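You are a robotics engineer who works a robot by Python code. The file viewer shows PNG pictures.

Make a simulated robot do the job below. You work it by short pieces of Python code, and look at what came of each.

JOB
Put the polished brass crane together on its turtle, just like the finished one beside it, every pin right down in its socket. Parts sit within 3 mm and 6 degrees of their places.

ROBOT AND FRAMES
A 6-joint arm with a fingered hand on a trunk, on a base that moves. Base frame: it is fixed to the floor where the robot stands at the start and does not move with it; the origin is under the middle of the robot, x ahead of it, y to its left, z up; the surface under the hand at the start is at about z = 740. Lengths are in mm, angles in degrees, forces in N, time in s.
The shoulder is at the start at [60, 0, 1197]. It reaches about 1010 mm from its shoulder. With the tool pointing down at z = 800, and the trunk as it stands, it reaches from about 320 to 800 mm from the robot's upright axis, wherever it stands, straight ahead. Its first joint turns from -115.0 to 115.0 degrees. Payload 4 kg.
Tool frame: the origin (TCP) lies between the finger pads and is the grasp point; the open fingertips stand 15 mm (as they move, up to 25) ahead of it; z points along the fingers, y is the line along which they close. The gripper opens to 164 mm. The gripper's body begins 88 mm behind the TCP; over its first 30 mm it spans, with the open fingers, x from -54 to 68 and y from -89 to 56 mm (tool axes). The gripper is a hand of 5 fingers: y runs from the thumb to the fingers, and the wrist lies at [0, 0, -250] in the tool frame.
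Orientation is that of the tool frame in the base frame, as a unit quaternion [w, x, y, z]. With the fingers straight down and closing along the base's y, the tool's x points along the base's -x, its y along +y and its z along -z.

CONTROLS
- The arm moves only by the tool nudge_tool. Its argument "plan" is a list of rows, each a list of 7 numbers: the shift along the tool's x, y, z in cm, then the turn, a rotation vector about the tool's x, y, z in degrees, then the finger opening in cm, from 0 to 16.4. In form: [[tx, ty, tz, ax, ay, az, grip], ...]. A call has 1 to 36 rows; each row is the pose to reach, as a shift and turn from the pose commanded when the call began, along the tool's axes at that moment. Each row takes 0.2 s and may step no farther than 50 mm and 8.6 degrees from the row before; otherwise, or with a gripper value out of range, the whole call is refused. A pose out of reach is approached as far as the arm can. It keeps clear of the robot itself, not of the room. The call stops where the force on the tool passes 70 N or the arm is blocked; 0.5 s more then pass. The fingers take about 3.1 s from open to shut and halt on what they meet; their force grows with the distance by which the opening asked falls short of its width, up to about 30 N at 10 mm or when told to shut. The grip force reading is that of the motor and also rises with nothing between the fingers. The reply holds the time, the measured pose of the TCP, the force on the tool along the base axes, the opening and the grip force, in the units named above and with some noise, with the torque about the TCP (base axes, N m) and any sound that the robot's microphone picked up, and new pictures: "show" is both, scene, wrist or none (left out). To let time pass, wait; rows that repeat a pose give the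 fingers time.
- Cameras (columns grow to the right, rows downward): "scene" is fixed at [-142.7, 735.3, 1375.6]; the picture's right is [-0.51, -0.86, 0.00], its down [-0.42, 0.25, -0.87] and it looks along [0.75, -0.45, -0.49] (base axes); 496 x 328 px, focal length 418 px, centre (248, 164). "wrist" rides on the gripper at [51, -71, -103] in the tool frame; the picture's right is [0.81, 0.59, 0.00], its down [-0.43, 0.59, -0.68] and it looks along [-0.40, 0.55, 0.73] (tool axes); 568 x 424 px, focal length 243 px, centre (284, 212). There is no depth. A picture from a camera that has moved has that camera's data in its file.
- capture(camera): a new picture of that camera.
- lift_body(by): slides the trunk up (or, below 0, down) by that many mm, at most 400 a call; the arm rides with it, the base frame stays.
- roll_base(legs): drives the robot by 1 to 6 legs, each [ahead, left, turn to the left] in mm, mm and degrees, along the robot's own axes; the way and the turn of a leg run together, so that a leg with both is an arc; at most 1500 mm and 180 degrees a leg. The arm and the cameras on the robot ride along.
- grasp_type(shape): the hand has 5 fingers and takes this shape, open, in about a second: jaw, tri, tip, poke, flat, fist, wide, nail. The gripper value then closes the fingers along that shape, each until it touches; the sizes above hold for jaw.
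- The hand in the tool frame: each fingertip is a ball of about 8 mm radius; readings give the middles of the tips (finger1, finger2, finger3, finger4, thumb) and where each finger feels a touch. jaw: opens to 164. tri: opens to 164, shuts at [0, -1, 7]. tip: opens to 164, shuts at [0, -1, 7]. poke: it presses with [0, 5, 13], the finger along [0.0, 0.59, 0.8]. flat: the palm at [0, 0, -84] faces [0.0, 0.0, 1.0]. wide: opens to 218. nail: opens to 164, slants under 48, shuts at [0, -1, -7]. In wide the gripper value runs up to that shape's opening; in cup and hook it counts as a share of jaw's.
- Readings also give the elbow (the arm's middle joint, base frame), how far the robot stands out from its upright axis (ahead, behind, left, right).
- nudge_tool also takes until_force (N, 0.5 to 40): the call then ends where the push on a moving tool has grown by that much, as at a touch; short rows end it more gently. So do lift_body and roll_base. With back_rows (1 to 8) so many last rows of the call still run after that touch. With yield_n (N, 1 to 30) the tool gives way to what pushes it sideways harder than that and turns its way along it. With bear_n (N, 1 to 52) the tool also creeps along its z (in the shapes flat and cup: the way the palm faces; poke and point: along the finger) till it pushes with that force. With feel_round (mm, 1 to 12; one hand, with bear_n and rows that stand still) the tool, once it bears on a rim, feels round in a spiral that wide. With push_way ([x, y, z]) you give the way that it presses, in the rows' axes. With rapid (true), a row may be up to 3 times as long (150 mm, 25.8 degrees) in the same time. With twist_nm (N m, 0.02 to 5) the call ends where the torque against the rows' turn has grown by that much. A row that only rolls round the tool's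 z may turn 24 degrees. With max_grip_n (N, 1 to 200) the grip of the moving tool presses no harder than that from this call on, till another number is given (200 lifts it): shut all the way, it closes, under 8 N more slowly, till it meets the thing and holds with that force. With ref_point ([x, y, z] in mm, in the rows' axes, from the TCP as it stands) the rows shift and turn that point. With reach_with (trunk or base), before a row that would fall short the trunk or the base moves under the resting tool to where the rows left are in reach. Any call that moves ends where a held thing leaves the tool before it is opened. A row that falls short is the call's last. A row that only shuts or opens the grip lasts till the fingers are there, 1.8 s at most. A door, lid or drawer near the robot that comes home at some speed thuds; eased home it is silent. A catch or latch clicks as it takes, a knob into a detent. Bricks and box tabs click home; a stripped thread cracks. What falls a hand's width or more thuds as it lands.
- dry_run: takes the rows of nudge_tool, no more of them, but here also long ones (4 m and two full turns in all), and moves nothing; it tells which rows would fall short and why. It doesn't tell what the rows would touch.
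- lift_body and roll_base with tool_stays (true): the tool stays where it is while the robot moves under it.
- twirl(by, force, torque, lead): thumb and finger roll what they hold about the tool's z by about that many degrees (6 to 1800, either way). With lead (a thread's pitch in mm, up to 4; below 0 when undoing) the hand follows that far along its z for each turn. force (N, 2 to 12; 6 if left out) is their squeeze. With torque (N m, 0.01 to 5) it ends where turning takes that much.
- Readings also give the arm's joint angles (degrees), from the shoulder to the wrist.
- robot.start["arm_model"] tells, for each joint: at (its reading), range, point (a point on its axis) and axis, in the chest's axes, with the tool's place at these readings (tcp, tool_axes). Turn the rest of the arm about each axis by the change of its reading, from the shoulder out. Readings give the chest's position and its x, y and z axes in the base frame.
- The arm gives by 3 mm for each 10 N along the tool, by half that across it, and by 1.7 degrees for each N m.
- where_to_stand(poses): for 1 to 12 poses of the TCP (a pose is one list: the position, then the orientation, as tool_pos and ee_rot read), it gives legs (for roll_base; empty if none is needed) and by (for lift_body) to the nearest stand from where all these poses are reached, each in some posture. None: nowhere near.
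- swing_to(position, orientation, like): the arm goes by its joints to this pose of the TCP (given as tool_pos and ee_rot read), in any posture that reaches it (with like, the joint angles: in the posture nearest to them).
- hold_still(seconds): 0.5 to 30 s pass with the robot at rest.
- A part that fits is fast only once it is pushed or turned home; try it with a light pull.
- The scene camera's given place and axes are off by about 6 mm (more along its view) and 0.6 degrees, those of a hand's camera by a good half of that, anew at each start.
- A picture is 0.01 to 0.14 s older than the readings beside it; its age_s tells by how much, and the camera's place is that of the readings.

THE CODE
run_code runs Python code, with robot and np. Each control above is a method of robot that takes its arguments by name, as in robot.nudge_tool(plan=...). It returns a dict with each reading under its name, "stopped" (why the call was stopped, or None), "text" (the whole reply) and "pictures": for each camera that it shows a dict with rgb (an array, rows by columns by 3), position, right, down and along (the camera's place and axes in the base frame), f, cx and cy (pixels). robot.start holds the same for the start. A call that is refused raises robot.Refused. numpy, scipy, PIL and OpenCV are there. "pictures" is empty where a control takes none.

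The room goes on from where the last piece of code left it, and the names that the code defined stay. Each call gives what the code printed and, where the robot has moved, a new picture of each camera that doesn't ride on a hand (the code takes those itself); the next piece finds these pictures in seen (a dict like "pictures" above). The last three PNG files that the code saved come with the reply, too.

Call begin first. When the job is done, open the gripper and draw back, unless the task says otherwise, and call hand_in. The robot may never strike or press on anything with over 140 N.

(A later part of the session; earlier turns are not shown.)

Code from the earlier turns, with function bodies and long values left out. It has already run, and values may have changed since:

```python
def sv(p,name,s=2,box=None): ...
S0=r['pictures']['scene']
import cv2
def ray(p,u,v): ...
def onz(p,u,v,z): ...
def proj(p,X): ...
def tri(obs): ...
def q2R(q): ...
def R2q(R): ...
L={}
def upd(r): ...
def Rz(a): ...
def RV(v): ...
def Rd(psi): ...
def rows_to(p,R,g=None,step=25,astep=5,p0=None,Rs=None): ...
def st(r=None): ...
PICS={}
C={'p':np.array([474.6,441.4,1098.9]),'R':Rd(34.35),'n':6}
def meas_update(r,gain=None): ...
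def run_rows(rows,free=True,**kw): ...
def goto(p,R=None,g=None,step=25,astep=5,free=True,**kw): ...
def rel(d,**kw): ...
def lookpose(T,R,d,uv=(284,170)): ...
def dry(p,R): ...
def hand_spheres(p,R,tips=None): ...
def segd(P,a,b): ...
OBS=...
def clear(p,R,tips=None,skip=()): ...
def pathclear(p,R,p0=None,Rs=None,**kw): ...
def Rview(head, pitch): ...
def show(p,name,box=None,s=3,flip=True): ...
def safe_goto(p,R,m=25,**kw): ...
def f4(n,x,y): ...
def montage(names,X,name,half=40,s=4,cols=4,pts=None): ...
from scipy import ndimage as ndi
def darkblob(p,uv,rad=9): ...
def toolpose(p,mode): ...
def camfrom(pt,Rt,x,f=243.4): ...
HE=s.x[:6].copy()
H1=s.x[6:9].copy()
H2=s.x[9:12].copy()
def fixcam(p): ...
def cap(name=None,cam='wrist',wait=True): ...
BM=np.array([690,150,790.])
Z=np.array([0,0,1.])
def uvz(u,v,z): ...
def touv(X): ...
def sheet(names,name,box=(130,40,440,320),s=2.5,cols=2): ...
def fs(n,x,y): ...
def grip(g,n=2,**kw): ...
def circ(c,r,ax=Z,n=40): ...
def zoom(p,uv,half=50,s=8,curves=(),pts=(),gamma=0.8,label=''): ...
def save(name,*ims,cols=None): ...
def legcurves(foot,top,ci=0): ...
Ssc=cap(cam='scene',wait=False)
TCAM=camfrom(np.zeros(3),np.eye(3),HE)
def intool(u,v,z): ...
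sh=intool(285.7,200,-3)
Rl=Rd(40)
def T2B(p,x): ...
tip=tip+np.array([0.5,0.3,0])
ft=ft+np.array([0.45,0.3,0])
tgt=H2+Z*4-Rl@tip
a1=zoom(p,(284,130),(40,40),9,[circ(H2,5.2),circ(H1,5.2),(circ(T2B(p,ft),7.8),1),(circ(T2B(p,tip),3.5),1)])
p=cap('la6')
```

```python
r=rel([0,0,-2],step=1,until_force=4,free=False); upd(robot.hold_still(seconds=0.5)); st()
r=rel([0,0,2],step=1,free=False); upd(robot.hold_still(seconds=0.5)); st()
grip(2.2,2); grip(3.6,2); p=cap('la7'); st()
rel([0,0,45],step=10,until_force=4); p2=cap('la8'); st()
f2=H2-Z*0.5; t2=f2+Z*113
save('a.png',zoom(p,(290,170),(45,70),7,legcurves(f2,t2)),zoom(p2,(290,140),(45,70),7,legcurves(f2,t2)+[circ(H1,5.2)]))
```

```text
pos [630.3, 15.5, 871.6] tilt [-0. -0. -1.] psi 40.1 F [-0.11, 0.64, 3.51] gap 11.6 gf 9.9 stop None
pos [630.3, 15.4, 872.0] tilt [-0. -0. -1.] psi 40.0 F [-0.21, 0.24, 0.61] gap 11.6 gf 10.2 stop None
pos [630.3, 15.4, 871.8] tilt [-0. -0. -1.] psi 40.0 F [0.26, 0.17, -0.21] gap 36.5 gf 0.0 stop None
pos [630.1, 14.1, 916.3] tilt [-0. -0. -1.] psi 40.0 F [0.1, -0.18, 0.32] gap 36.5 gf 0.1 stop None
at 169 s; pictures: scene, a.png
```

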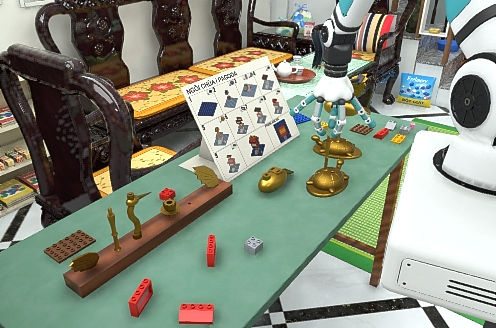

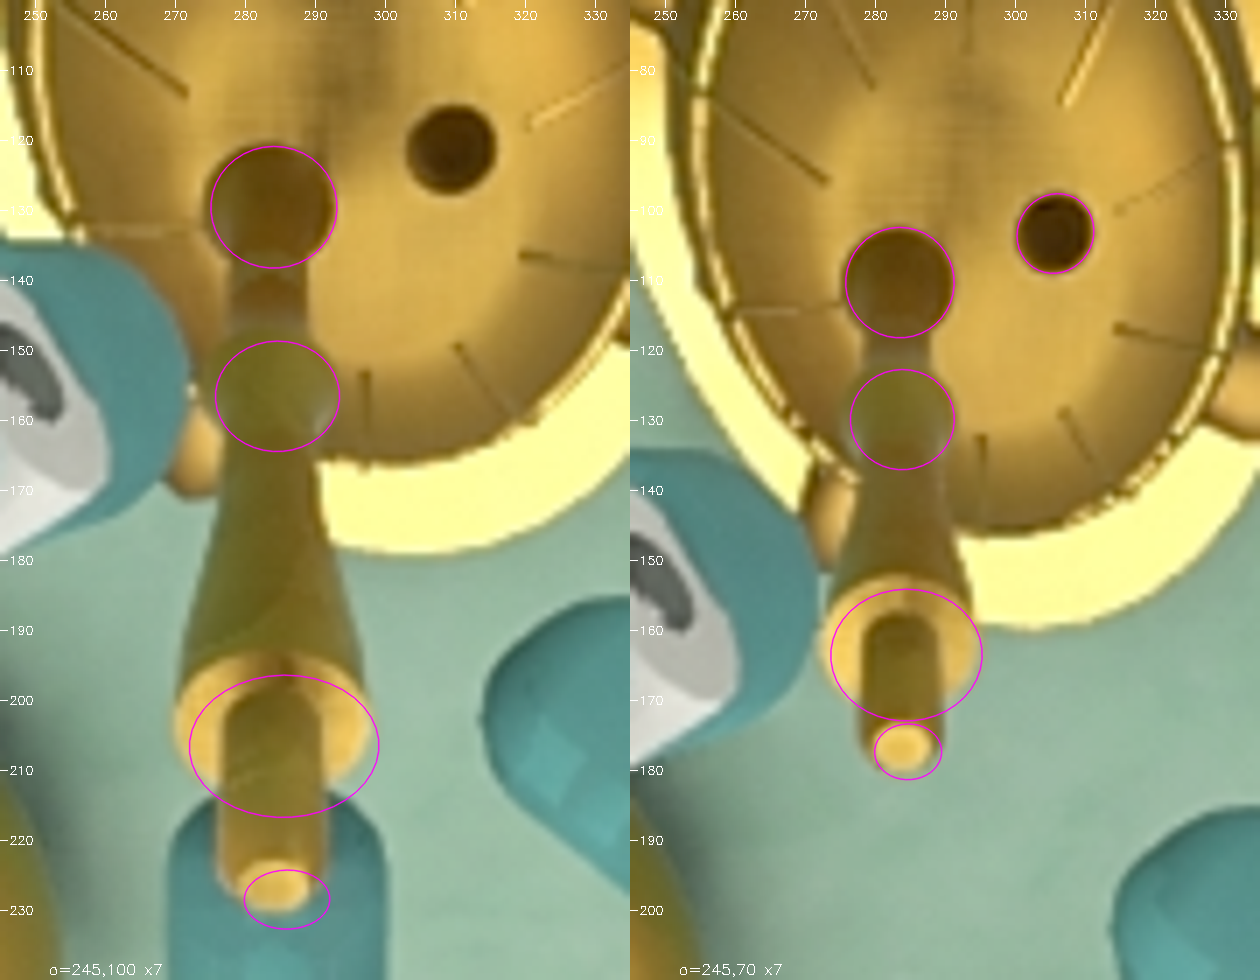

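```python
rel([0,0,70],step=15)
OBS['legs']=([619,13,780],[619,13,890],20)
goto(uvz(700,50,1010),Rd(0)); goto([606.5,624.3,1000],Rd(-50),g=3.2); goto([606.5,624.3,920],Rd(-50),step=12,until_force=4); p=cap('lb0'); st()
fB=uvz(796,351.6,772); tB=uvz(796.4,351.6,885)
save('a.png',zoom(p,(284,160),(45,75),7,legcurves(fB,tB)),zoom(PICS['k4'],proj(PICS['k4'],(fB+tB)/2),(45,75),7,legcurves(fB,tB)))
sv(p,'b.png',2)
```

```text
pos [606.4, 624.1, 921.5] tilt [ 0.  0. -1.] psi -50.2 F [-0.08, -0.31, -0.02] gap 32.0 gf 0.0 stop None
at 182 s; pictures: scene, a.png, b.png
```

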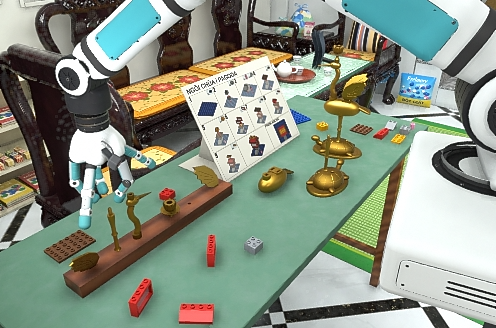

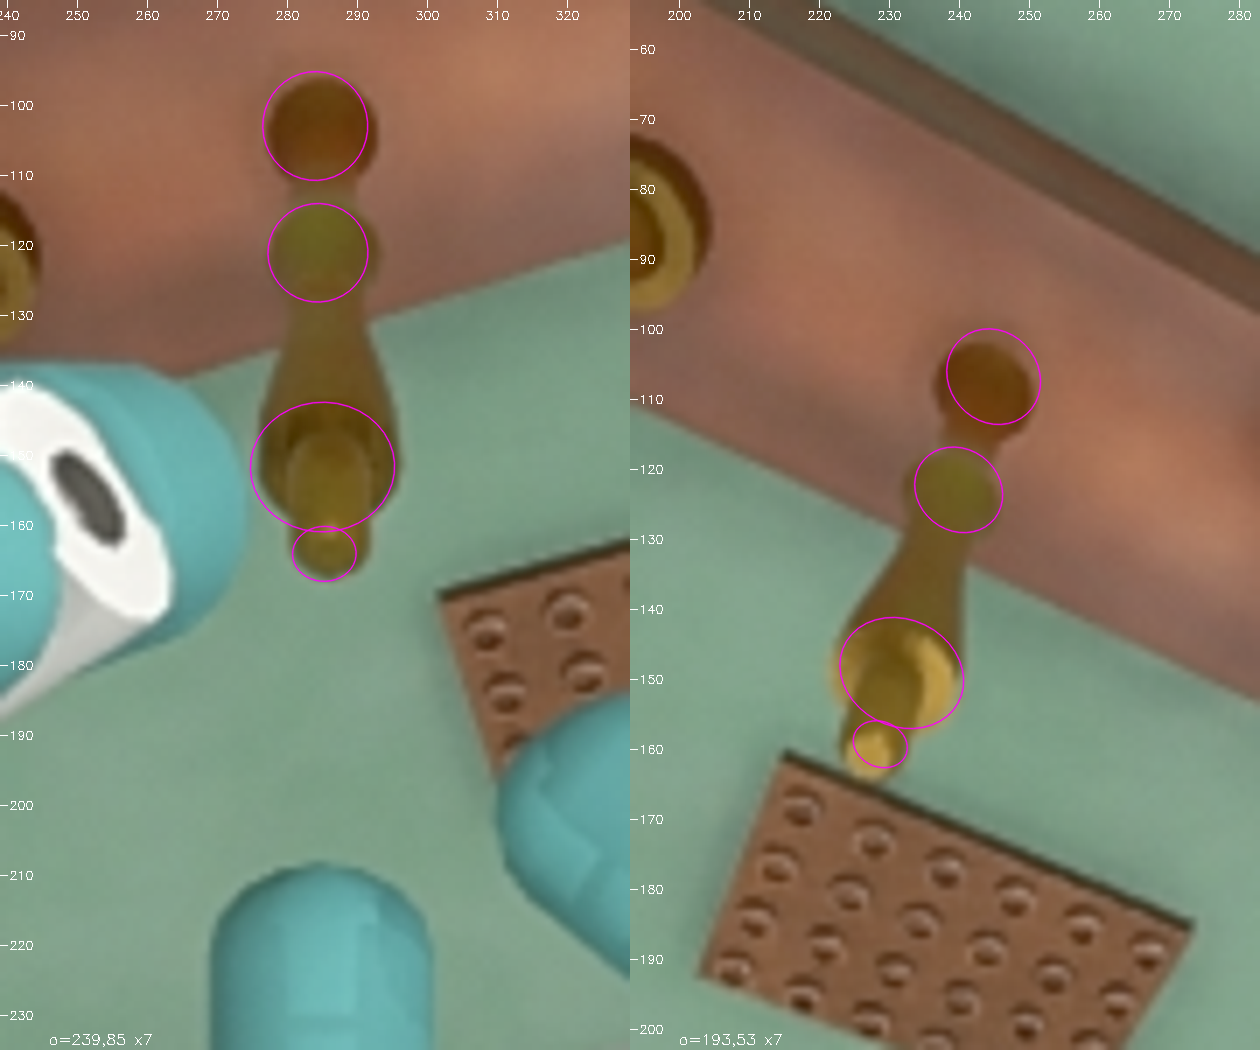

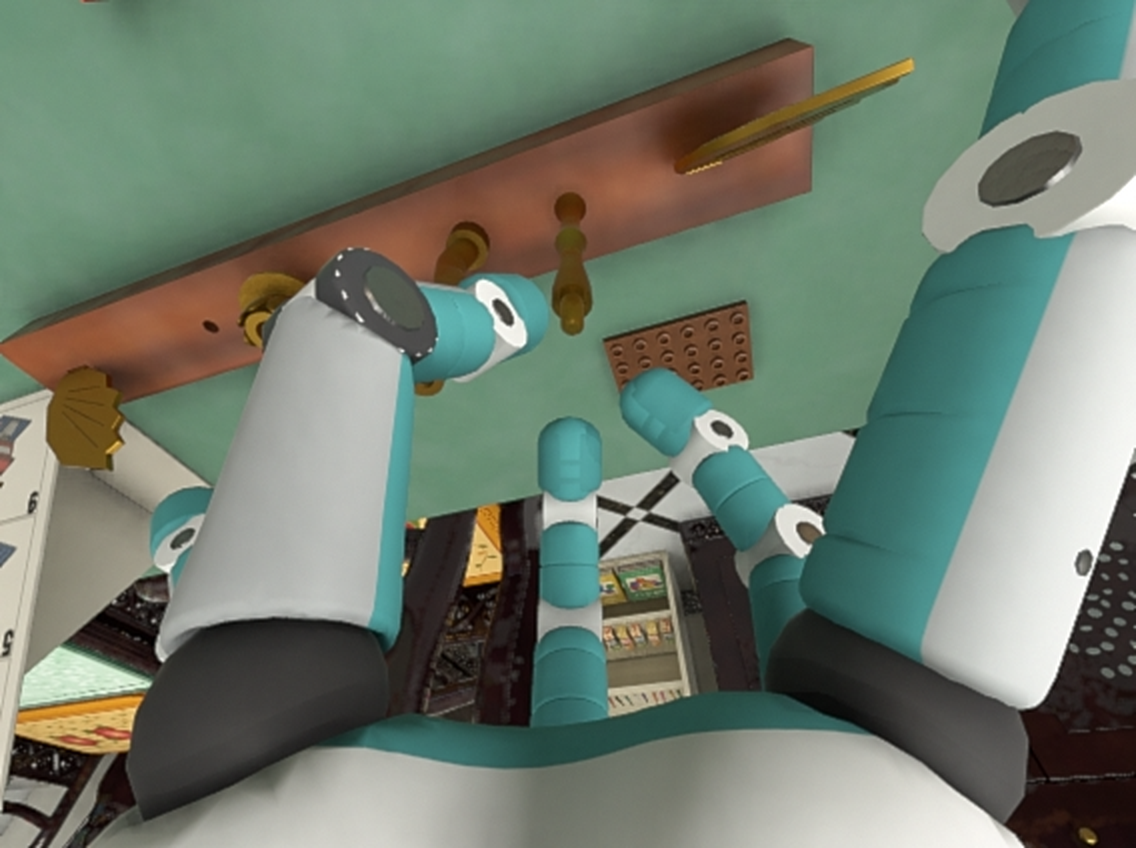

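```python
goto([606.6,624.9,866],Rd(-50),step=8,until_force=3); st()
grip(2.0,2); p=cap('lb1'); st()
r=grip(0.0,2,max_grip_n=10); p2=cap('lb2'); st(); print(L['r'].get('touch'))
if L['r']['finger_gap']>8:
    rel([0,0,8],step=3,until_force=6); st()
    rel([0,0,32],step=5,until_force=6); p3=cap('lb3'); st(); print(L['r']['touch'])
    save('a.png',zoom(p,(284,170),(35,70),7),zoom(p2,(284,170),(35,70),7),zoom(p3,(284,170),(35,70),7))
```

```text
pos [606.6, 626.0, 866.8] tilt [ 0.  0. -1.] psi -50.2 F [-0.4, 0.3, 0.5] gap 32.0 gf 0.1 stop None
pos [606.5, 625.9, 866.9] tilt [ 0.  0. -1.] psi -50.2 F [-0.04, 0.37, 0.32] gap 20.7 gf 0.1 stop None
pos [605.5, 625.2, 867.5] tilt [ 0.   -0.01 -1.  ] psi -50.2 F [1.08, -1.31, 1.92] gap 11.8 gf 9.5 stop None
[None, [3.4, 5.5, 6.1], [-5.3, 6.4, 6.2], [-104.9, -33.6, 1.5], [-0.1, -8.5, 5.5]]
pos [605.5, 625.7, 875.2] tilt [ 0.  0. -1.] psi -50.3 F [-1.3, 1.1, -0.2] gap 11.8 gf 10.0 stop None
pos [606.0, 625.1, 907.7] tilt [ 0.  0. -1.] psi -50.2 F [0.02, -0.16, -1.19] gap 11.8 gf 9.8 stop None
[None, [2.8, 5.5, 6.0], [-4.8, 7.4, 6.0], None, [0.3, -6.9, 5.8]]
at 192 s; pictures: scene, a.png
```

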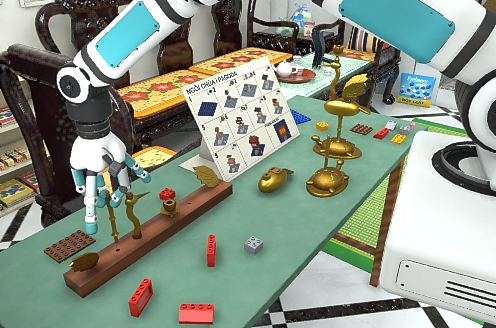

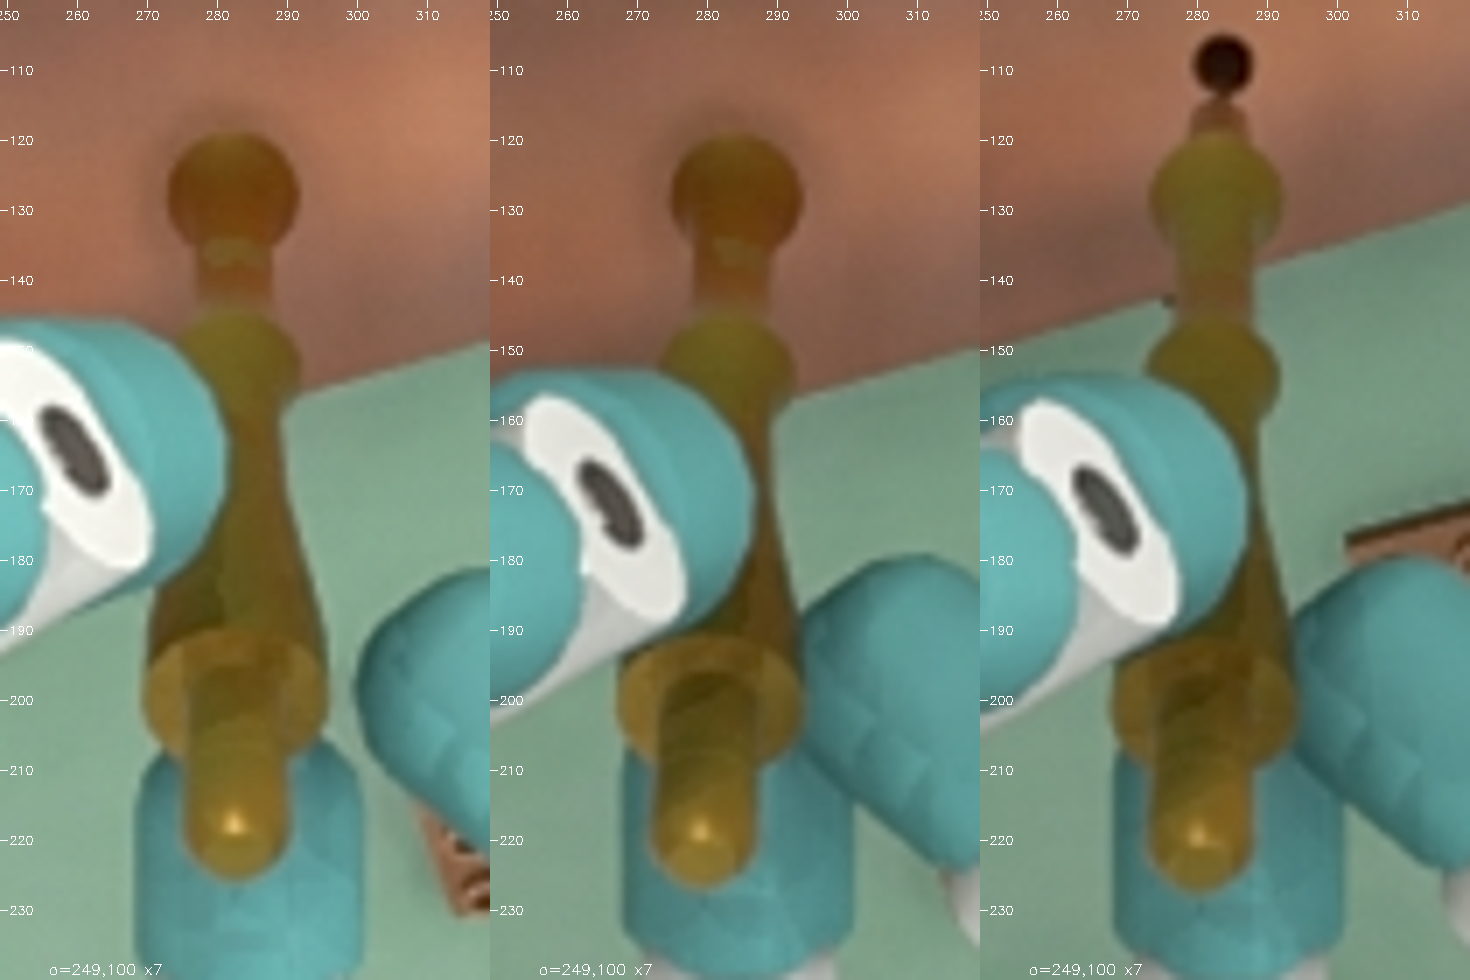

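```python
ft=intool(282.6,128.6,94); sh=intool(281.2,200.5,-3); tip=ft+(ft-sh)/97*20; print(ft,sh,tip)
goto([606.6,624.9,1040],step=15); goto(uvz(680,200,1040),Rd(0),step=20); 
Rl=Rd(40); tgt=H1+Z*25-Rl@tip
goto([tgt[0],tgt[1],1040],Rl,step=20); p0=cap('lb4'); goto(tgt+Z*40,Rl,step=12,until_force=3); goto(tgt,Rl,step=6,until_force=3); p=cap('lb5'); st()
save('a.png',zoom(p,(280,150),(50,70),8,[circ(H2,5.2),circ(H1,5.2),(circ(T2B(p,ft),7.8),1),(circ(T2B(p,tip),3.5),1),(circ(T2B(p,sh),7.5),1)]))
```

```text
[-2.13  0.58 94.  ] [-1.34 -2.13 -3.  ] [ -2.3    1.13 114.  ]
pos [609.3, 6.1, 917.8] tilt [ 0. -0. -1.] psi 39.8 F [-0.05, 0.37, -0.83] gap 11.7 gf 10.0 stop None
at 209 s; pictures: scene, a.png
```

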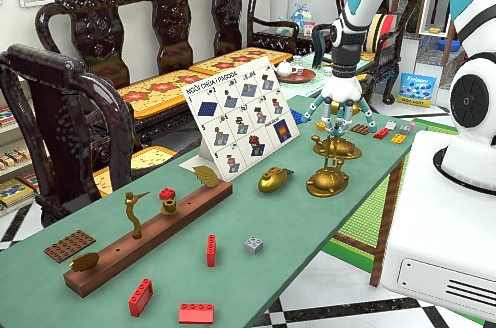

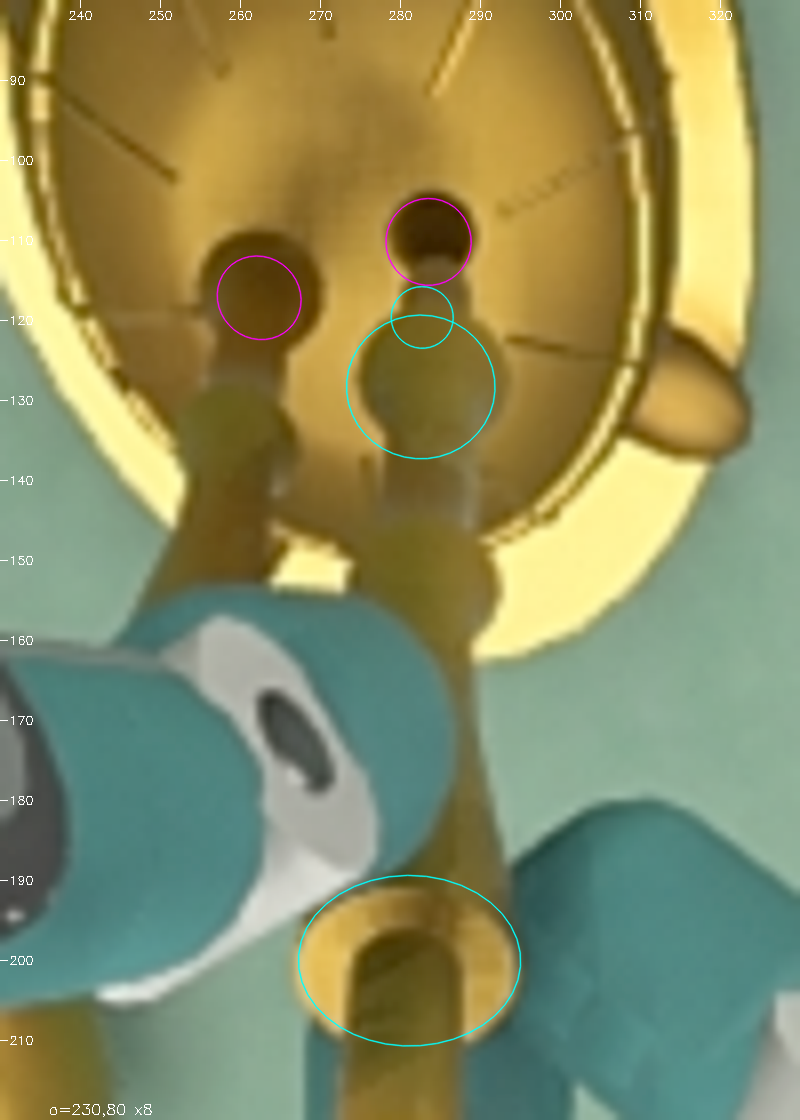

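```python
ft=intool(284.3,127.6,94); sh=intool(281.0,201,-3); tip=ft+(ft-sh)/97*20; print(ft,sh,tip)
hs=onz(p,284.0,109.3,H1[2]); d=hs-T2B(p,tip); print(hs,d)
rel([d[0],d[1],d[2]+4],step=5,until_force=3); p=cap('lb6'); st()
save('a.png',zoom(p,(280,130),(40,40),10,[circ(H2,5.2),circ(H1,5.2),(circ(T2B(p,ft),7.8),1),(circ(T2B(p,tip),3.5),1),(circ(T2B(p,sh),7.5),1)]))
```

```text
[-0.47  0.71 94.  ] [-1.64 -1.91 -3.  ] [ -0.23   1.25 114.  ]
[608.44   7.61 781.37] [  0.48   0.58 -23.96]
pos [609.0, 8.8, 901.0] tilt [ 0. -0. -1.] psi 39.8 F [0.0, 0.0, -0.61] gap 11.6 gf 10.3 stop None
at 211 s; pictures: scene, a.png
```

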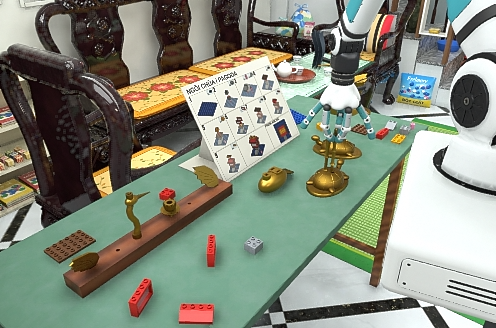

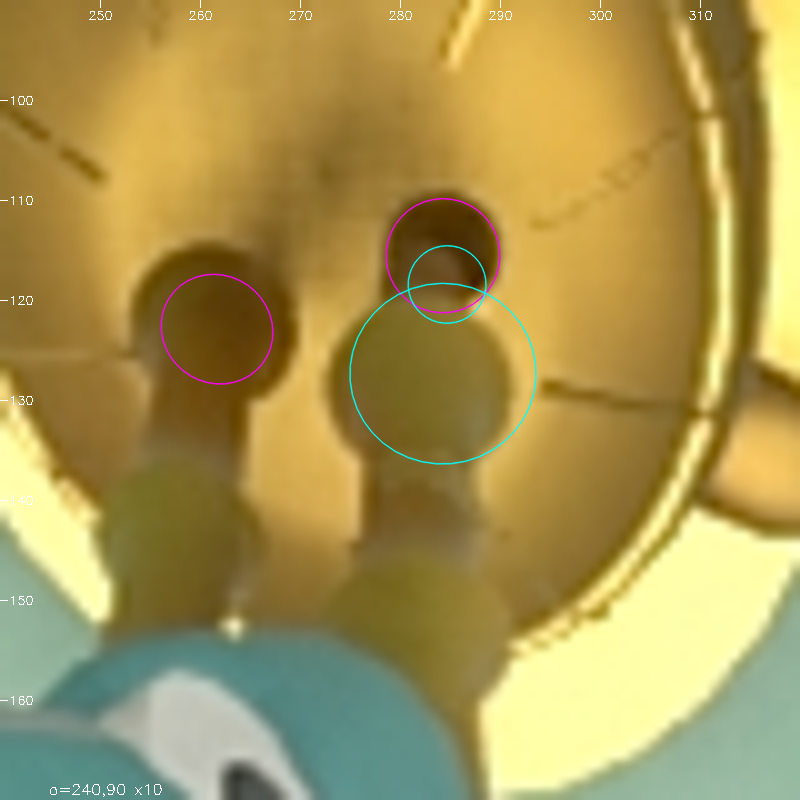

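```python
ims=[]
for i in range(6):
    upd(robot.hold_still(seconds=0.5+0.13*i)); q=cap(wait=False); ims.append(zoom(q,(283,125),(18,22),10,[(circ(T2B(q,ft),7.8),1)]))
save('a.png',*ims,cols=3); print(L['r']['touch'])
```

```text
[None, [2.3, 5.7, 5.8], [-4.2, 6.5, 6.0], None, [0.6, -7.1, 6.7]]
at 216 s; pictures: scene, a.png
```

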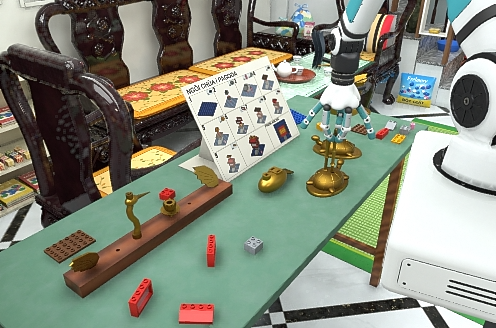

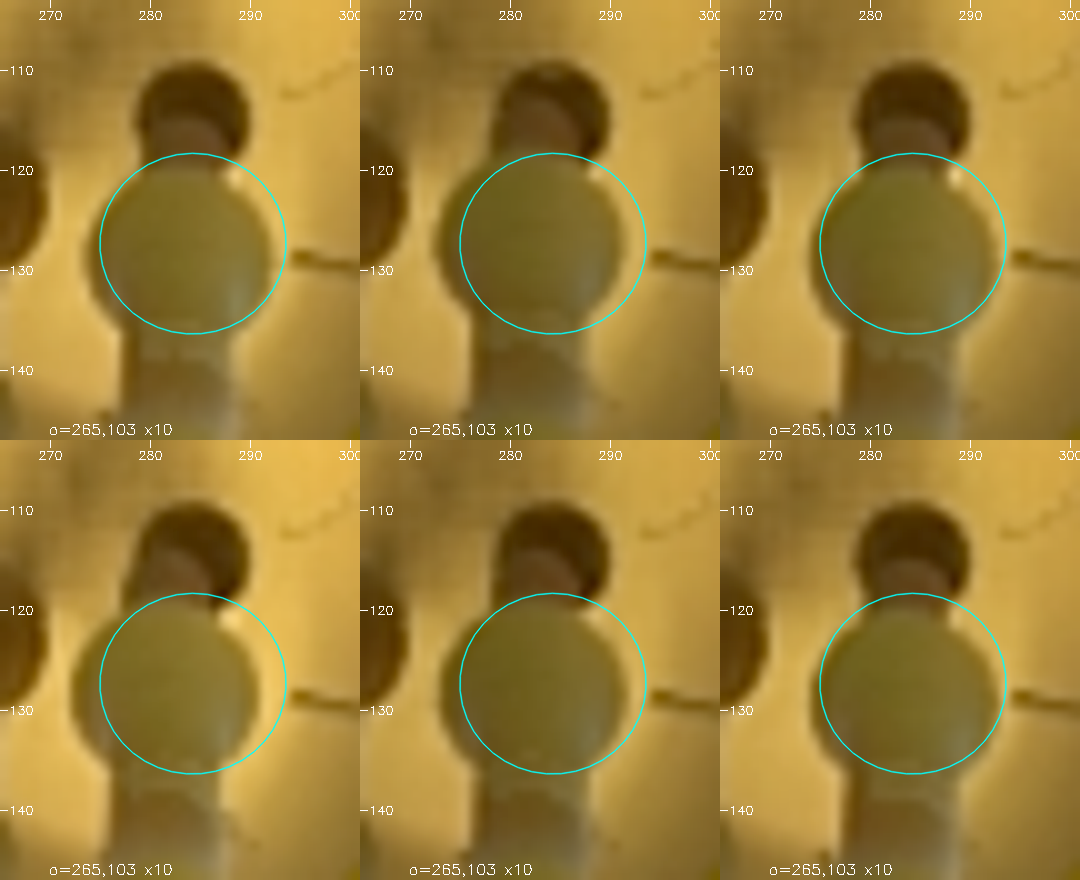

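```python
ft=intool(282.5,128.2,94); tip=ft+(ft-sh)/97*20
hs=onz(p,284.2,114.8,H1[2]); d=hs-T2B(p,tip); print(hs,d)
rel([d[0],d[1],0],step=1); upd(robot.hold_still(seconds=3))
r=rel([0,0,-12],step=1.5,until_force=2,free=False); st(); q=cap('lb7'); st()
save('a.png',zoom(q,(280,130),(40,40),10,[circ(H2,5.2),circ(H1,5.2),(circ(T2B(q,ft),7.8),1)]))
```

```text
[608.94   7.83 781.37] [-1.25 -1.98 -5.33]
pos [608.5, 5.0, 887.3] tilt [ 0. -0. -1.] psi 39.8 F [0.5, -0.2, -0.2] gap 12.0 gf 10.5 stop None
pos [608.4, 5.0, 887.3] tilt [ 0. -0. -1.] psi 39.8 F [-0.12, -0.25, -0.93] gap 12.0 gf 10.2 stop None
at 222 s; pictures: scene, a.png
```

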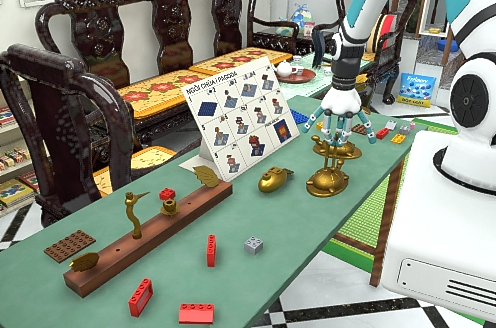

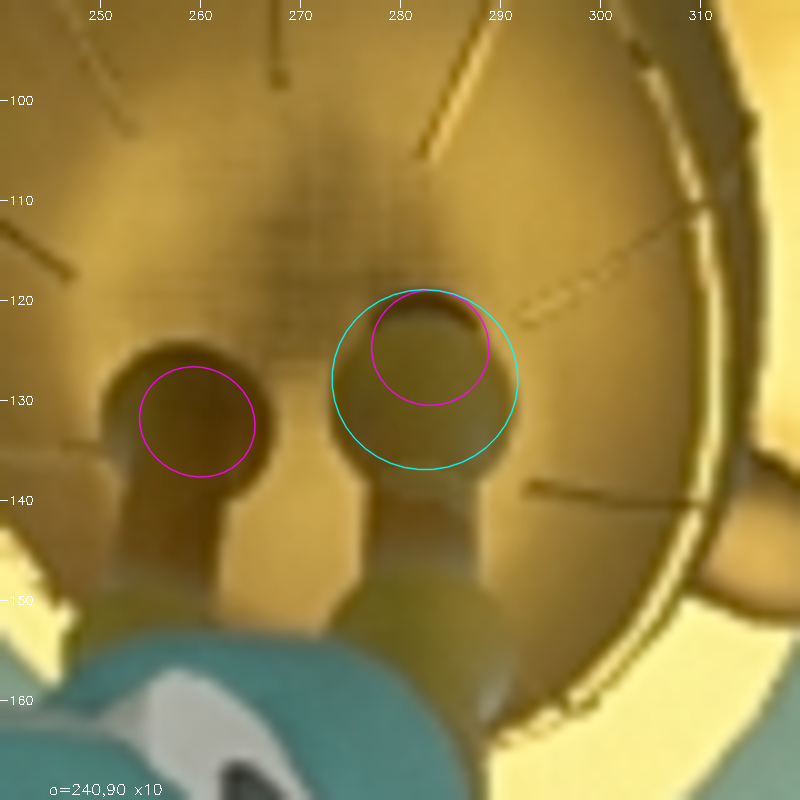

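```python
d=H1-T2B(q,sh); print(d,C['p'])
rel([d[0]*0.8,d[1]*0.8,-3],step=1.5,until_force=3,free=False); st()
r=rel([0,0,-13],step=1.5,until_force=3.5,free=False); st(); q=cap('lb8'); st(); print(T2B(q,ft))
save('a.png',zoom(q,(280,170),(50,70),7,[circ(H2,5.2),circ(H1,5.2),(circ(T2B(q,ft),7.8),1),(circ(T2B(q,sh),7.5),1)]))
```

```text
[  -1.58    4.27 -109.6 ] [607.26   5.01 888.27]
pos [607.2, 9.6, 885.9] tilt [ 0. -0. -1.] psi 39.8 F [-0.7, -0.9, -2.0] gap 11.9 gf 10.1 stop None
  [resync] stopped in row 9: the force on the tool changed by as much as was asked; the commanded pose now lies on the row's line, as far along as the tool got [ 0.9  -0.23  2.83]
pos [606.9, 8.2, 875.1] tilt [ 0. -0. -1.] psi 39.8 F [0.5, 0.3, 0.9] gap 13.3 gf 10.0 stop stopped in row 9: the force on the tool changed by as much as was asked; the commanded pose now lies on the row's line, as far along as the tool got
pos [607.7, 9.7, 874.8] tilt [-0.  0. -1.] psi 40.2 F [-0.44, -0.39, 0.87] gap 12.4 gf 10.4 stop None
[608.32  10.29 781.08]
at 227 s; pictures: scene, a.png
```

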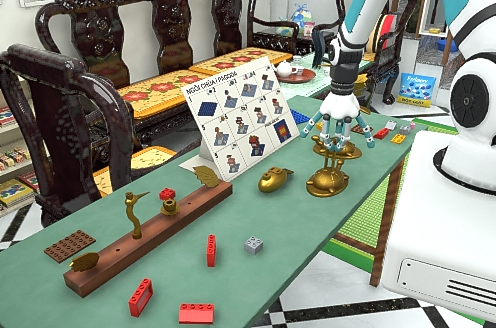

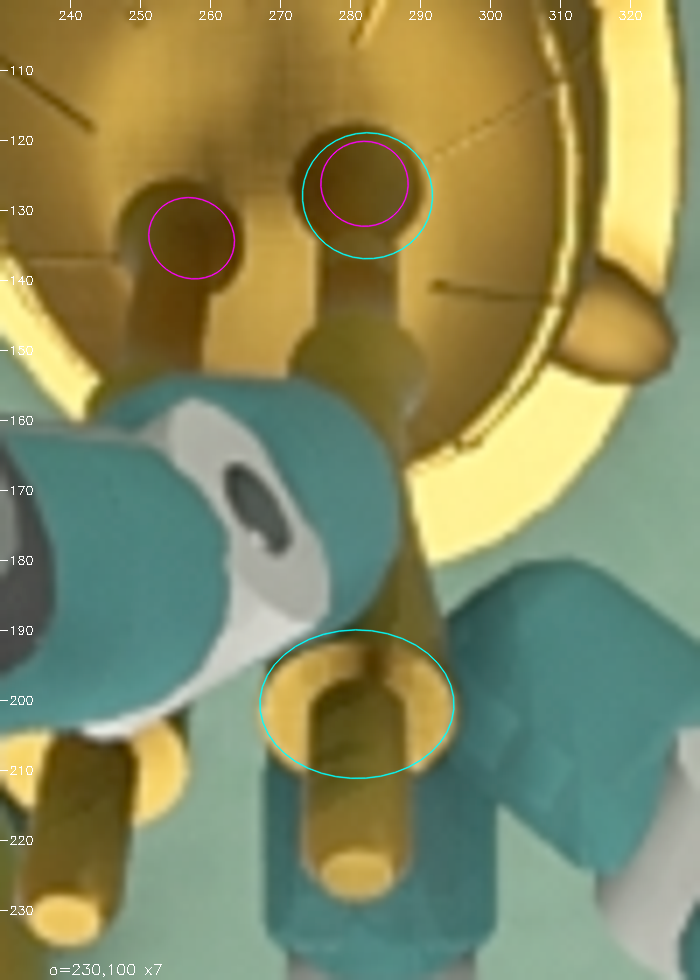

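```python
r=rel([0,0,-2],step=1,until_force=4,free=False); upd(robot.hold_still(seconds=0.5)); st()
r=rel([0,0,1.5],step=1,free=False)
grip(2.0,2); grip(3.0,2); st(); print(L['r'].get('touch'))
rel([0,0,50],step=8,until_force=4); cap('lg0'); st()
grip(10,3)
goto([619,13,945],Rd(40)); 
for i,(head,pitch,d,uv) in enumerate([(94,0,230,(284,150)),(22,0,230,(284,190)),(22,25,230,(284,200)),(-40,15,230,(284,190)),(-68,25,230,(284,190))]):
    R=Rview(head,pitch); p=lookpose([619,13,870],R,d,uv)
    try:
        safe_goto(p,R,m=12); cap('lg%d'%(i+1)); print(i,p)
    except Exception as e: print(i,p,str(e)[:100])
ims=[]
for n in [n for n in PICS if n.startswith('lg')]:
    p=PICS[n]; ims.append(zoom(p,proj(p,[619,13,842]),(42,65),6,legcurves(H1-Z,H1+Z*112)+legcurves(H2-Z,H2+Z*112),label=n))
save('a.png',*ims[:3]); save('b.png',*ims[3:])
```

```text
[resync] stopped in row 2: the force on the tool changed by as much as was asked; the commanded pose now lies on the row's line, as far along as the tool got [-1.1  0.8  1.1]
pos [605.8, 9.0, 874.2] tilt [-0. -0. -1.] psi 40.1 F [0.17, -0.62, 1.08] gap 12.4 gf 9.7 stop None
pos [605.1, 7.8, 875.7] tilt [-0. -0. -1.] psi 40.1 F [0.11, 0.03, -0.21] gap 28.7 gf 0.1 stop None
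None
pos [605.9, 8.1, 927.5] tilt [-0. -0. -1.] psi 40.1 F [0.08, -0.07, -0.43] gap 28.9 gf 0.1 stop None
0 [620.45  -8.5  969.19]
1 [570.49  -6.54 949.35]
2 [540.06 -18.84 911.39]
3 [564.6   58.72 933.11]
4 [588.73  88.06 919.81]
at 251 s; pictures: scene, a.png, b.png
```

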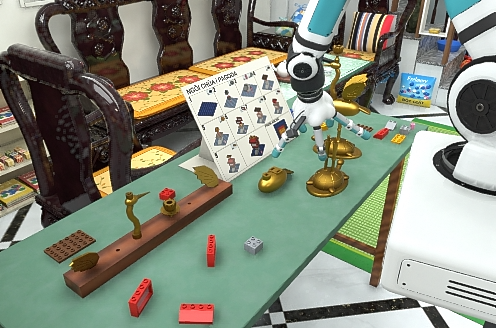

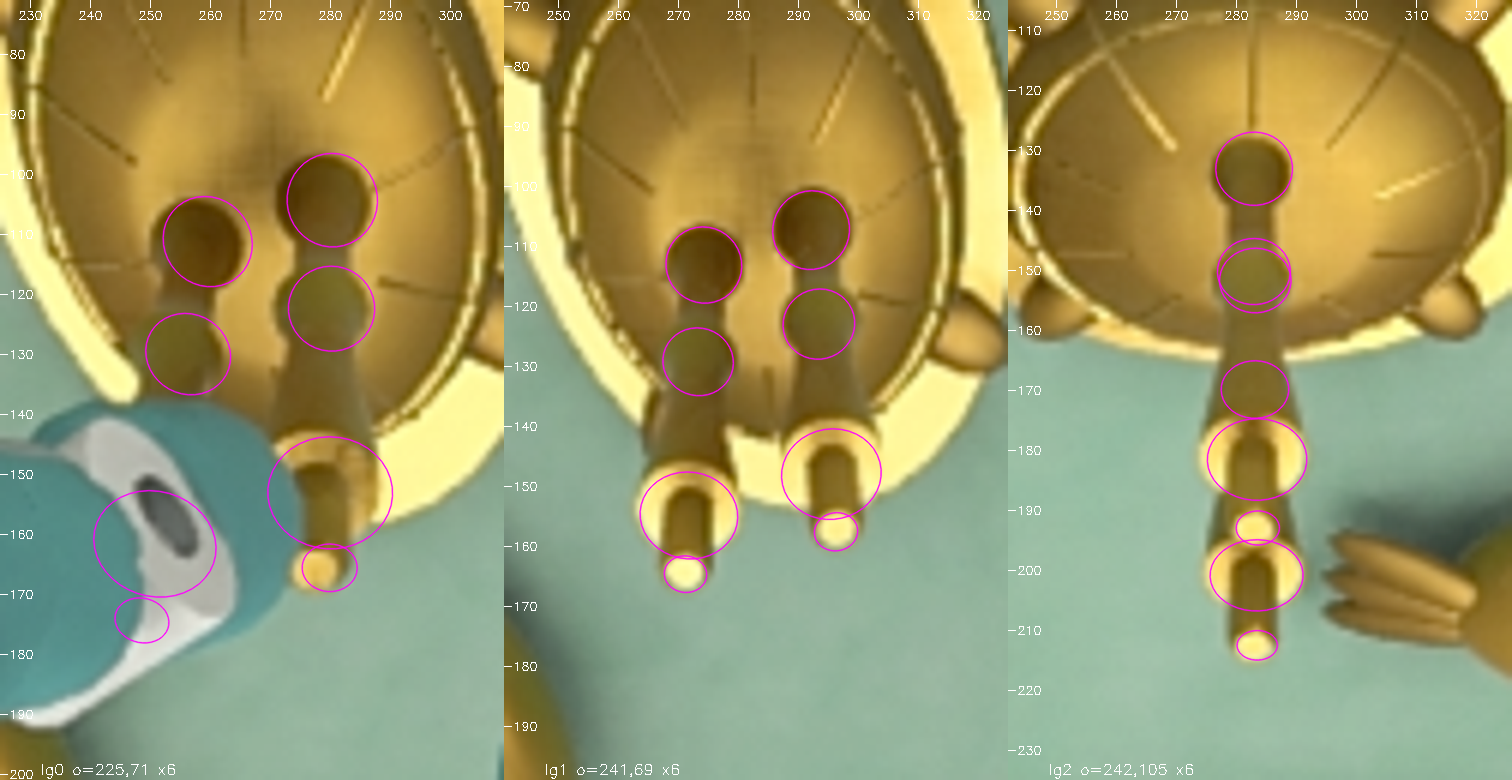

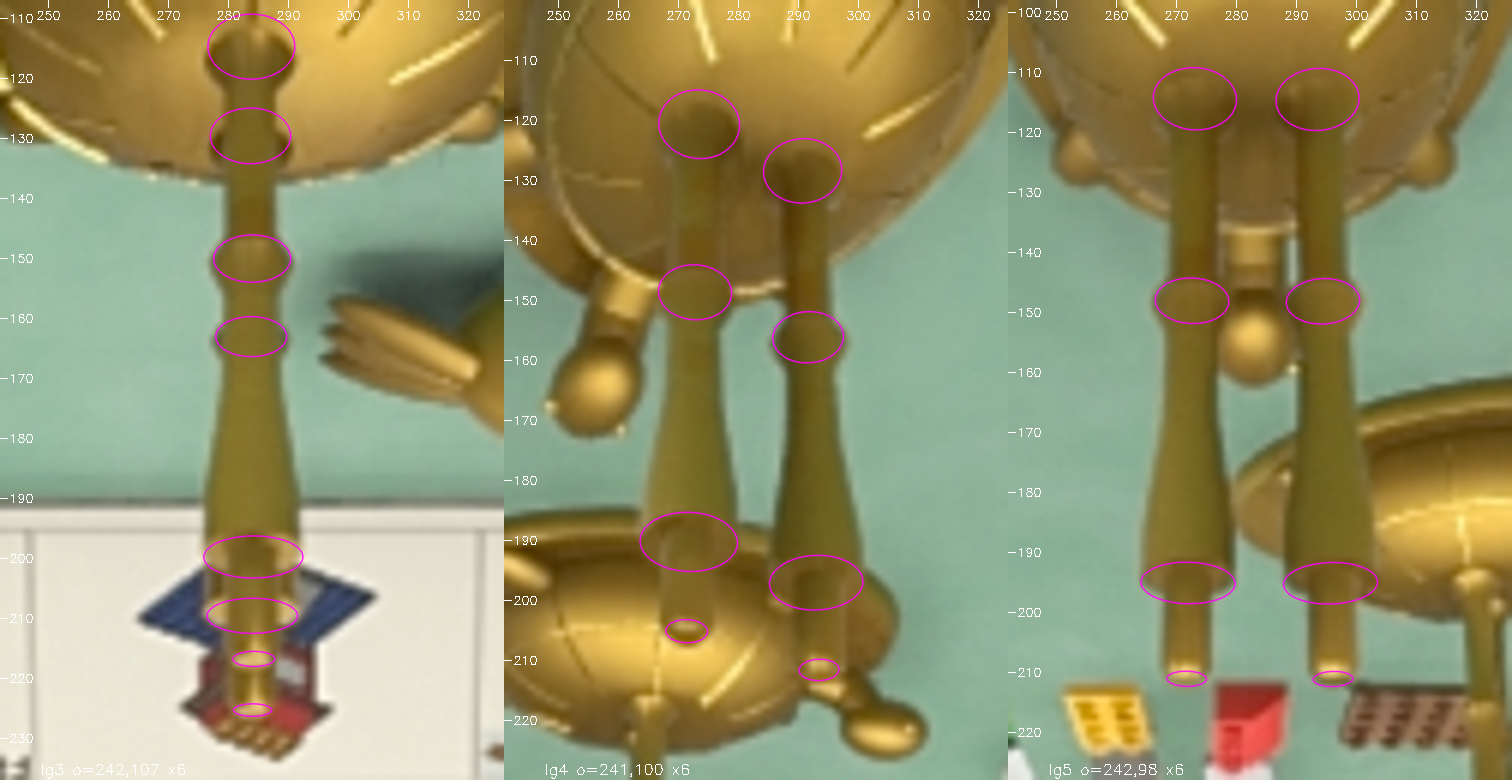

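```python
del OBS['rack']
OBS.update(rackbar=(uvz(796,10,745),uvz(796,440,745),35),wA=(uvz(803,22,795),uvz(825,60,830),25),cup=(uvz(796,193,780),uvz(796,193,800),26),
 neck=(uvz(796,296,780),uvz(796,298,880),20),beak=(uvz(797,296,870),uvz(797,241,866),7),wB=(uvz(789,420,795),uvz(767,458,830),25))
OBS['card_top']=(uvz(935,-35,965),uvz(935,-440,965),10); OBS['card_l']=(uvz(811,-33,743),uvz(935,-35,965),8); OBS['card_m']=(uvz(873,-35,854),uvz(873,-440,854),15); OBS['card_b']=(uvz(835,-35,785),uvz(835,-440,785),15)
print(tri([(S0,543/3,262/3),(PICS['a0'],366/2,633/2)]), touv(tri([(S0,803/3,169/3),(PICS['r2'],420-128/4,340-389/4),(PICS['r3'],420-568/4,340-293/4)])[0]))
rel([0,30,70]); grip(16.4,3)
for i,(head,pitch,d,uv) in enumerate([(22,0,215,(284,140)),(112,0,220,(284,130)),(-68,0,220,(284,130)),(-14,0,200,(284,130)),(-130,0,230,(284,120)),(-194,0,215,(284,125))]):
    R=Rview(head,pitch); p=lookpose(BM,R,d,uv)
    try:
        if abs(head-[22,22,112,-68,-14,-130][i])>100: safe_goto([670,160,930],Rview(22,0),m=10)
        safe_goto(p,R,m=15); cap('b%d'%(i+3)); print(i,p,L['p']-C['p'])
    except Exception as e: print(i,p,str(e)[:100])
BNs=[n for n in PICS if n.startswith('b')]
montage(BNs,BM-[0,10,10],'a.png',half=80,s=3,cols=3)
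```

```text
(array([ 908.39,  328.13, 1004.74]), [array([-0.7, -1.8]), array([ 1.2, -3. ])]) [ 961.14 -450.65 1002.61]
0 [683.36 147.38 879.72] [ 0.77  1.02 -1.28]
1 [690.66 148.22 887.69] clearance ('legs', 6)
2 [689.34 151.78 887.69] clearance ('legs', 13)
3 [696.05 148.55 869.41] [-0.04 -1.51  0.73]
4 [688.9  148.61 900.08] [0.1  1.56 0.57]
5 [686.35 150.86 884.68] [ 0.15 -0.32 -0.44]
at 277 s; pictures: scene, a.png
```

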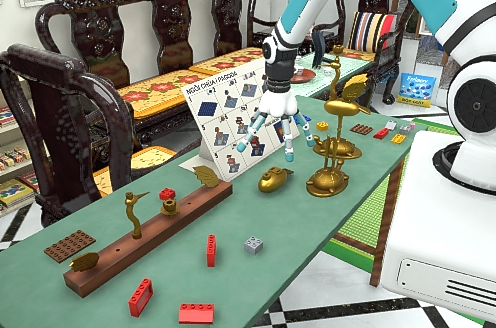

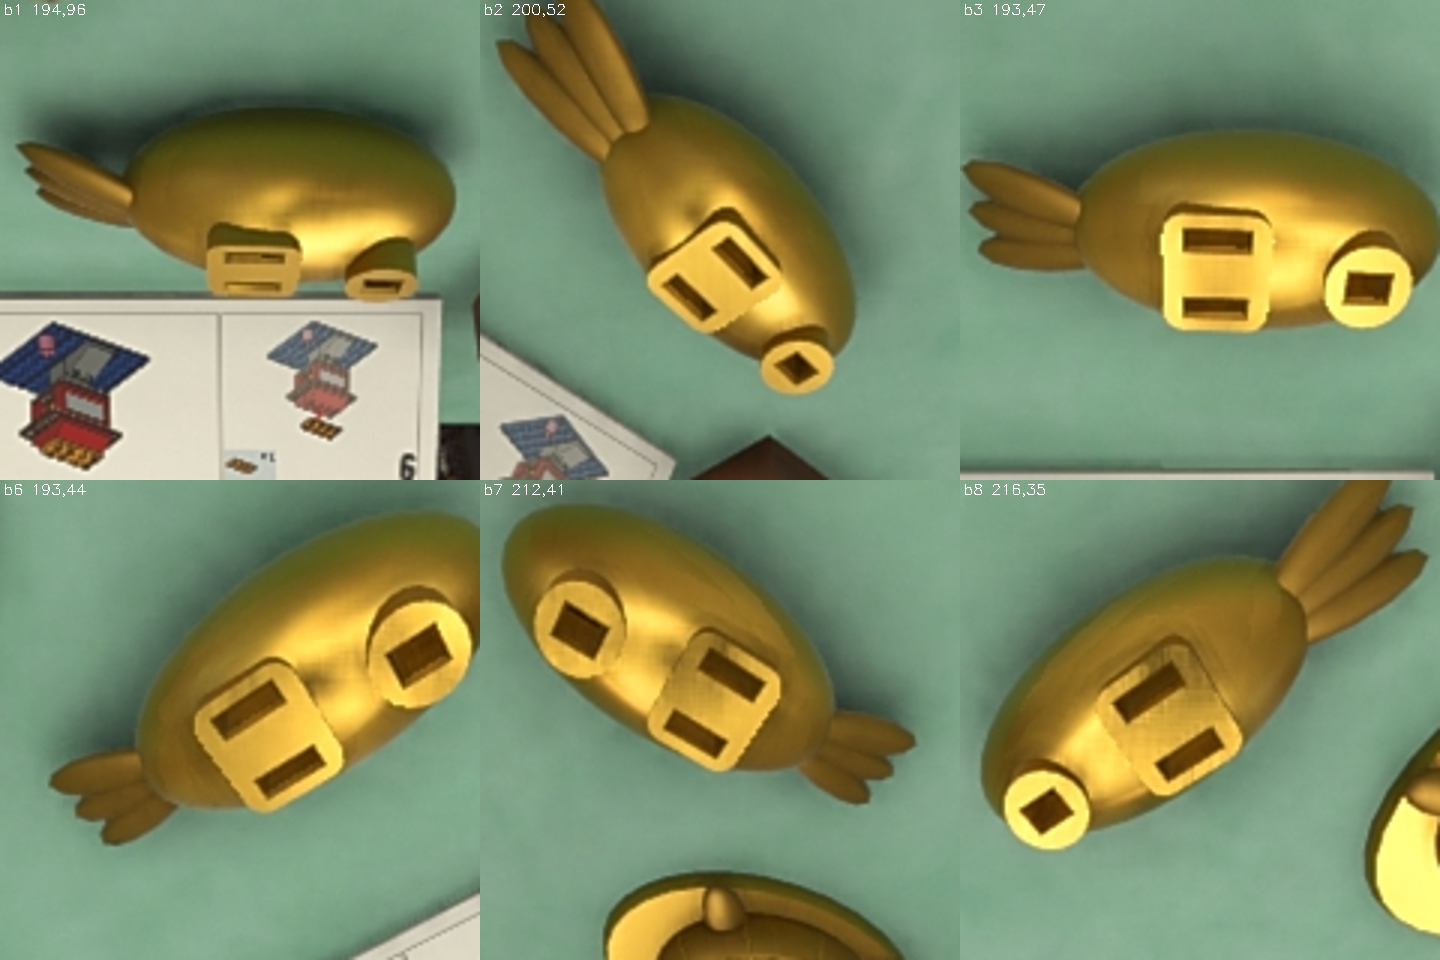

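```python
def slotblob(p,uv,h=16,seed=3):
    u,v=int(uv[0]),int(uv[1]); S=4
    a=p['rgb'][v-h:v+h+1,u-h:u+h+1].astype(np.float32); g=cv2.resize(a[...,0]+a[...,1],None,fx=S,fy=S,interpolation=cv2.INTER_CUBIC)
    yy,xx=np.mgrid[:g.shape[0],:g.shape[1]]; c=np.array([(uv[0]-u+h)*S,(uv[1]-v+h)*S]); near=np.hypot(xx-c[0],yy-c[1])<seed*S
    gs=ndi.gaussian_filter(g,2); i=np.unravel_index(np.argmin(np.where(near,gs,1e9)),g.shape)
    hi=np.percentile(g[np.hypot(xx-c[0],yy-c[1])<12*S],75); th=gs[i]*0.35+hi*0.65
    lab,n=ndi.label(g<th); m=ndi.binary_fill_holes(lab==lab[i])
    cs=max(cv2.findContours(m.astype(np.uint8),cv2.RETR_EXTERNAL,cv2.CHAIN_APPROX_NONE)[0],key=len)[:,0,:]
    return np.array([u-h+(xx[m].mean()+.5)/S,v-h+(yy[m].mean()+.5)/S]),(cs+0.5)/S+[u-h,v-h]
org=dict(b2=(200,52),b3=(193,47),b6=(193,44),b7=(212,41),b8=(216,35))
clk=dict(b2=[(740,261),(686,300),(797,368)],b3=[(1217,240),(1214,306),(1367,288)],b6=[(248,709),(289,773),(419,654)],b7=[(696,737),(732,675),(578,627)],b8=[(1190,758),(1148,691),(1046,810)])
SL=[]
for j in range(3):
    o=[];cs=[]
    for n in clk:
        x,y=clk[n][j]; uv=np.array(org[n])+np.array([x%480,y%480])/3
        c,cont=slotblob(PICS[n],uv); o.append((PICS[n],*c)); cs.append(cont)
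    X,e=tri(o); SL.append(X); print(j,X,touv(X),e)
    for (p,_,_),cont in zip(o,cs):
        w=np.array([touv(onz(p,a,b,X[2]))[:2] for a,b in cont]).astype(np.float32); rc=cv2.minAreaRect(w); print('    ',np.round(rc[1],1),round(rc[2],1))
def brassness(p):
    a=p['rgb'].astype(np.float32); return a[...,2]/(a[...,1]+3)
def ell_sil(p,c,R,abc,n=90):
    A=R@np.diag(abc); o=np.linalg.solve(A,p['position']-c); D=np.linalg.norm(o); e=o/D
    a=np.cross(e,[0.3,0.1,1]); a/=np.linalg.norm(a); b=np.cross(e,a); t=np.linspace(0,2*np.pi,n)
    q=e/D+np.sqrt(1-1/D**2)*(np.outer(np.cos(t),a)+np.outer(np.sin(t),b)); return c+q@A.T,q
Rb=Rz(112); c0=uvz(696,-115,764)
save('a.png',*[zoom(PICS[n],proj(PICS[n],c0),80,3,[ell_sil(PICS[n],c0,Rb,[56,26,24])[0]],label=n) for n in BNs],cols=3)
```

```text
0 [684.43 144.02 789.11] [ 688.54 -122.86  789.11] [array([ 0.7, -0.2]), array([0.3, 0.2]), array([0.1, 0.1]), array([0.6, 0.1]), array([ 0. , -0.1])]
     [19.3  7.1] 87.6
     [19.4  7.3] 87.6
     [19.4  7.4] 87.5
     [19.6  7.6] 87.5
     [19.4  7.4] 87.2
1 [706.14 151.1  785.34] [ 711.33 -124.43  785.34] [array([-1.8, -1.8]), array([-0.4,  0.8]), array([1.2, 0.5]), array([-1.6,  0.6]), array([-0.2,  1.7])]
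     [19.7  7.2] 87.7
     [19.5  7.3] 86.5
     [19.7  7.6] 88.0
     [29.9 25.8] 32.9
     [26.4 20.9] 54.0
2 [679.88 187.39 793.41] [700.57 -80.94 793.41] [array([ 0.4, -0. ]), array([0.2, 0.3]), array([ 0.2, -0.1]), array([0.4, 0.1]), array([ 0.3, -0.2])]
     [13.1  9.8] 88.4
     [13.3 10.1] 87.1
     [13.2 10.3] 87.5
     [13.5 10.3] 87.4
     [13.2 10.1] 87.5
at 277 s; pictures: a.png
```

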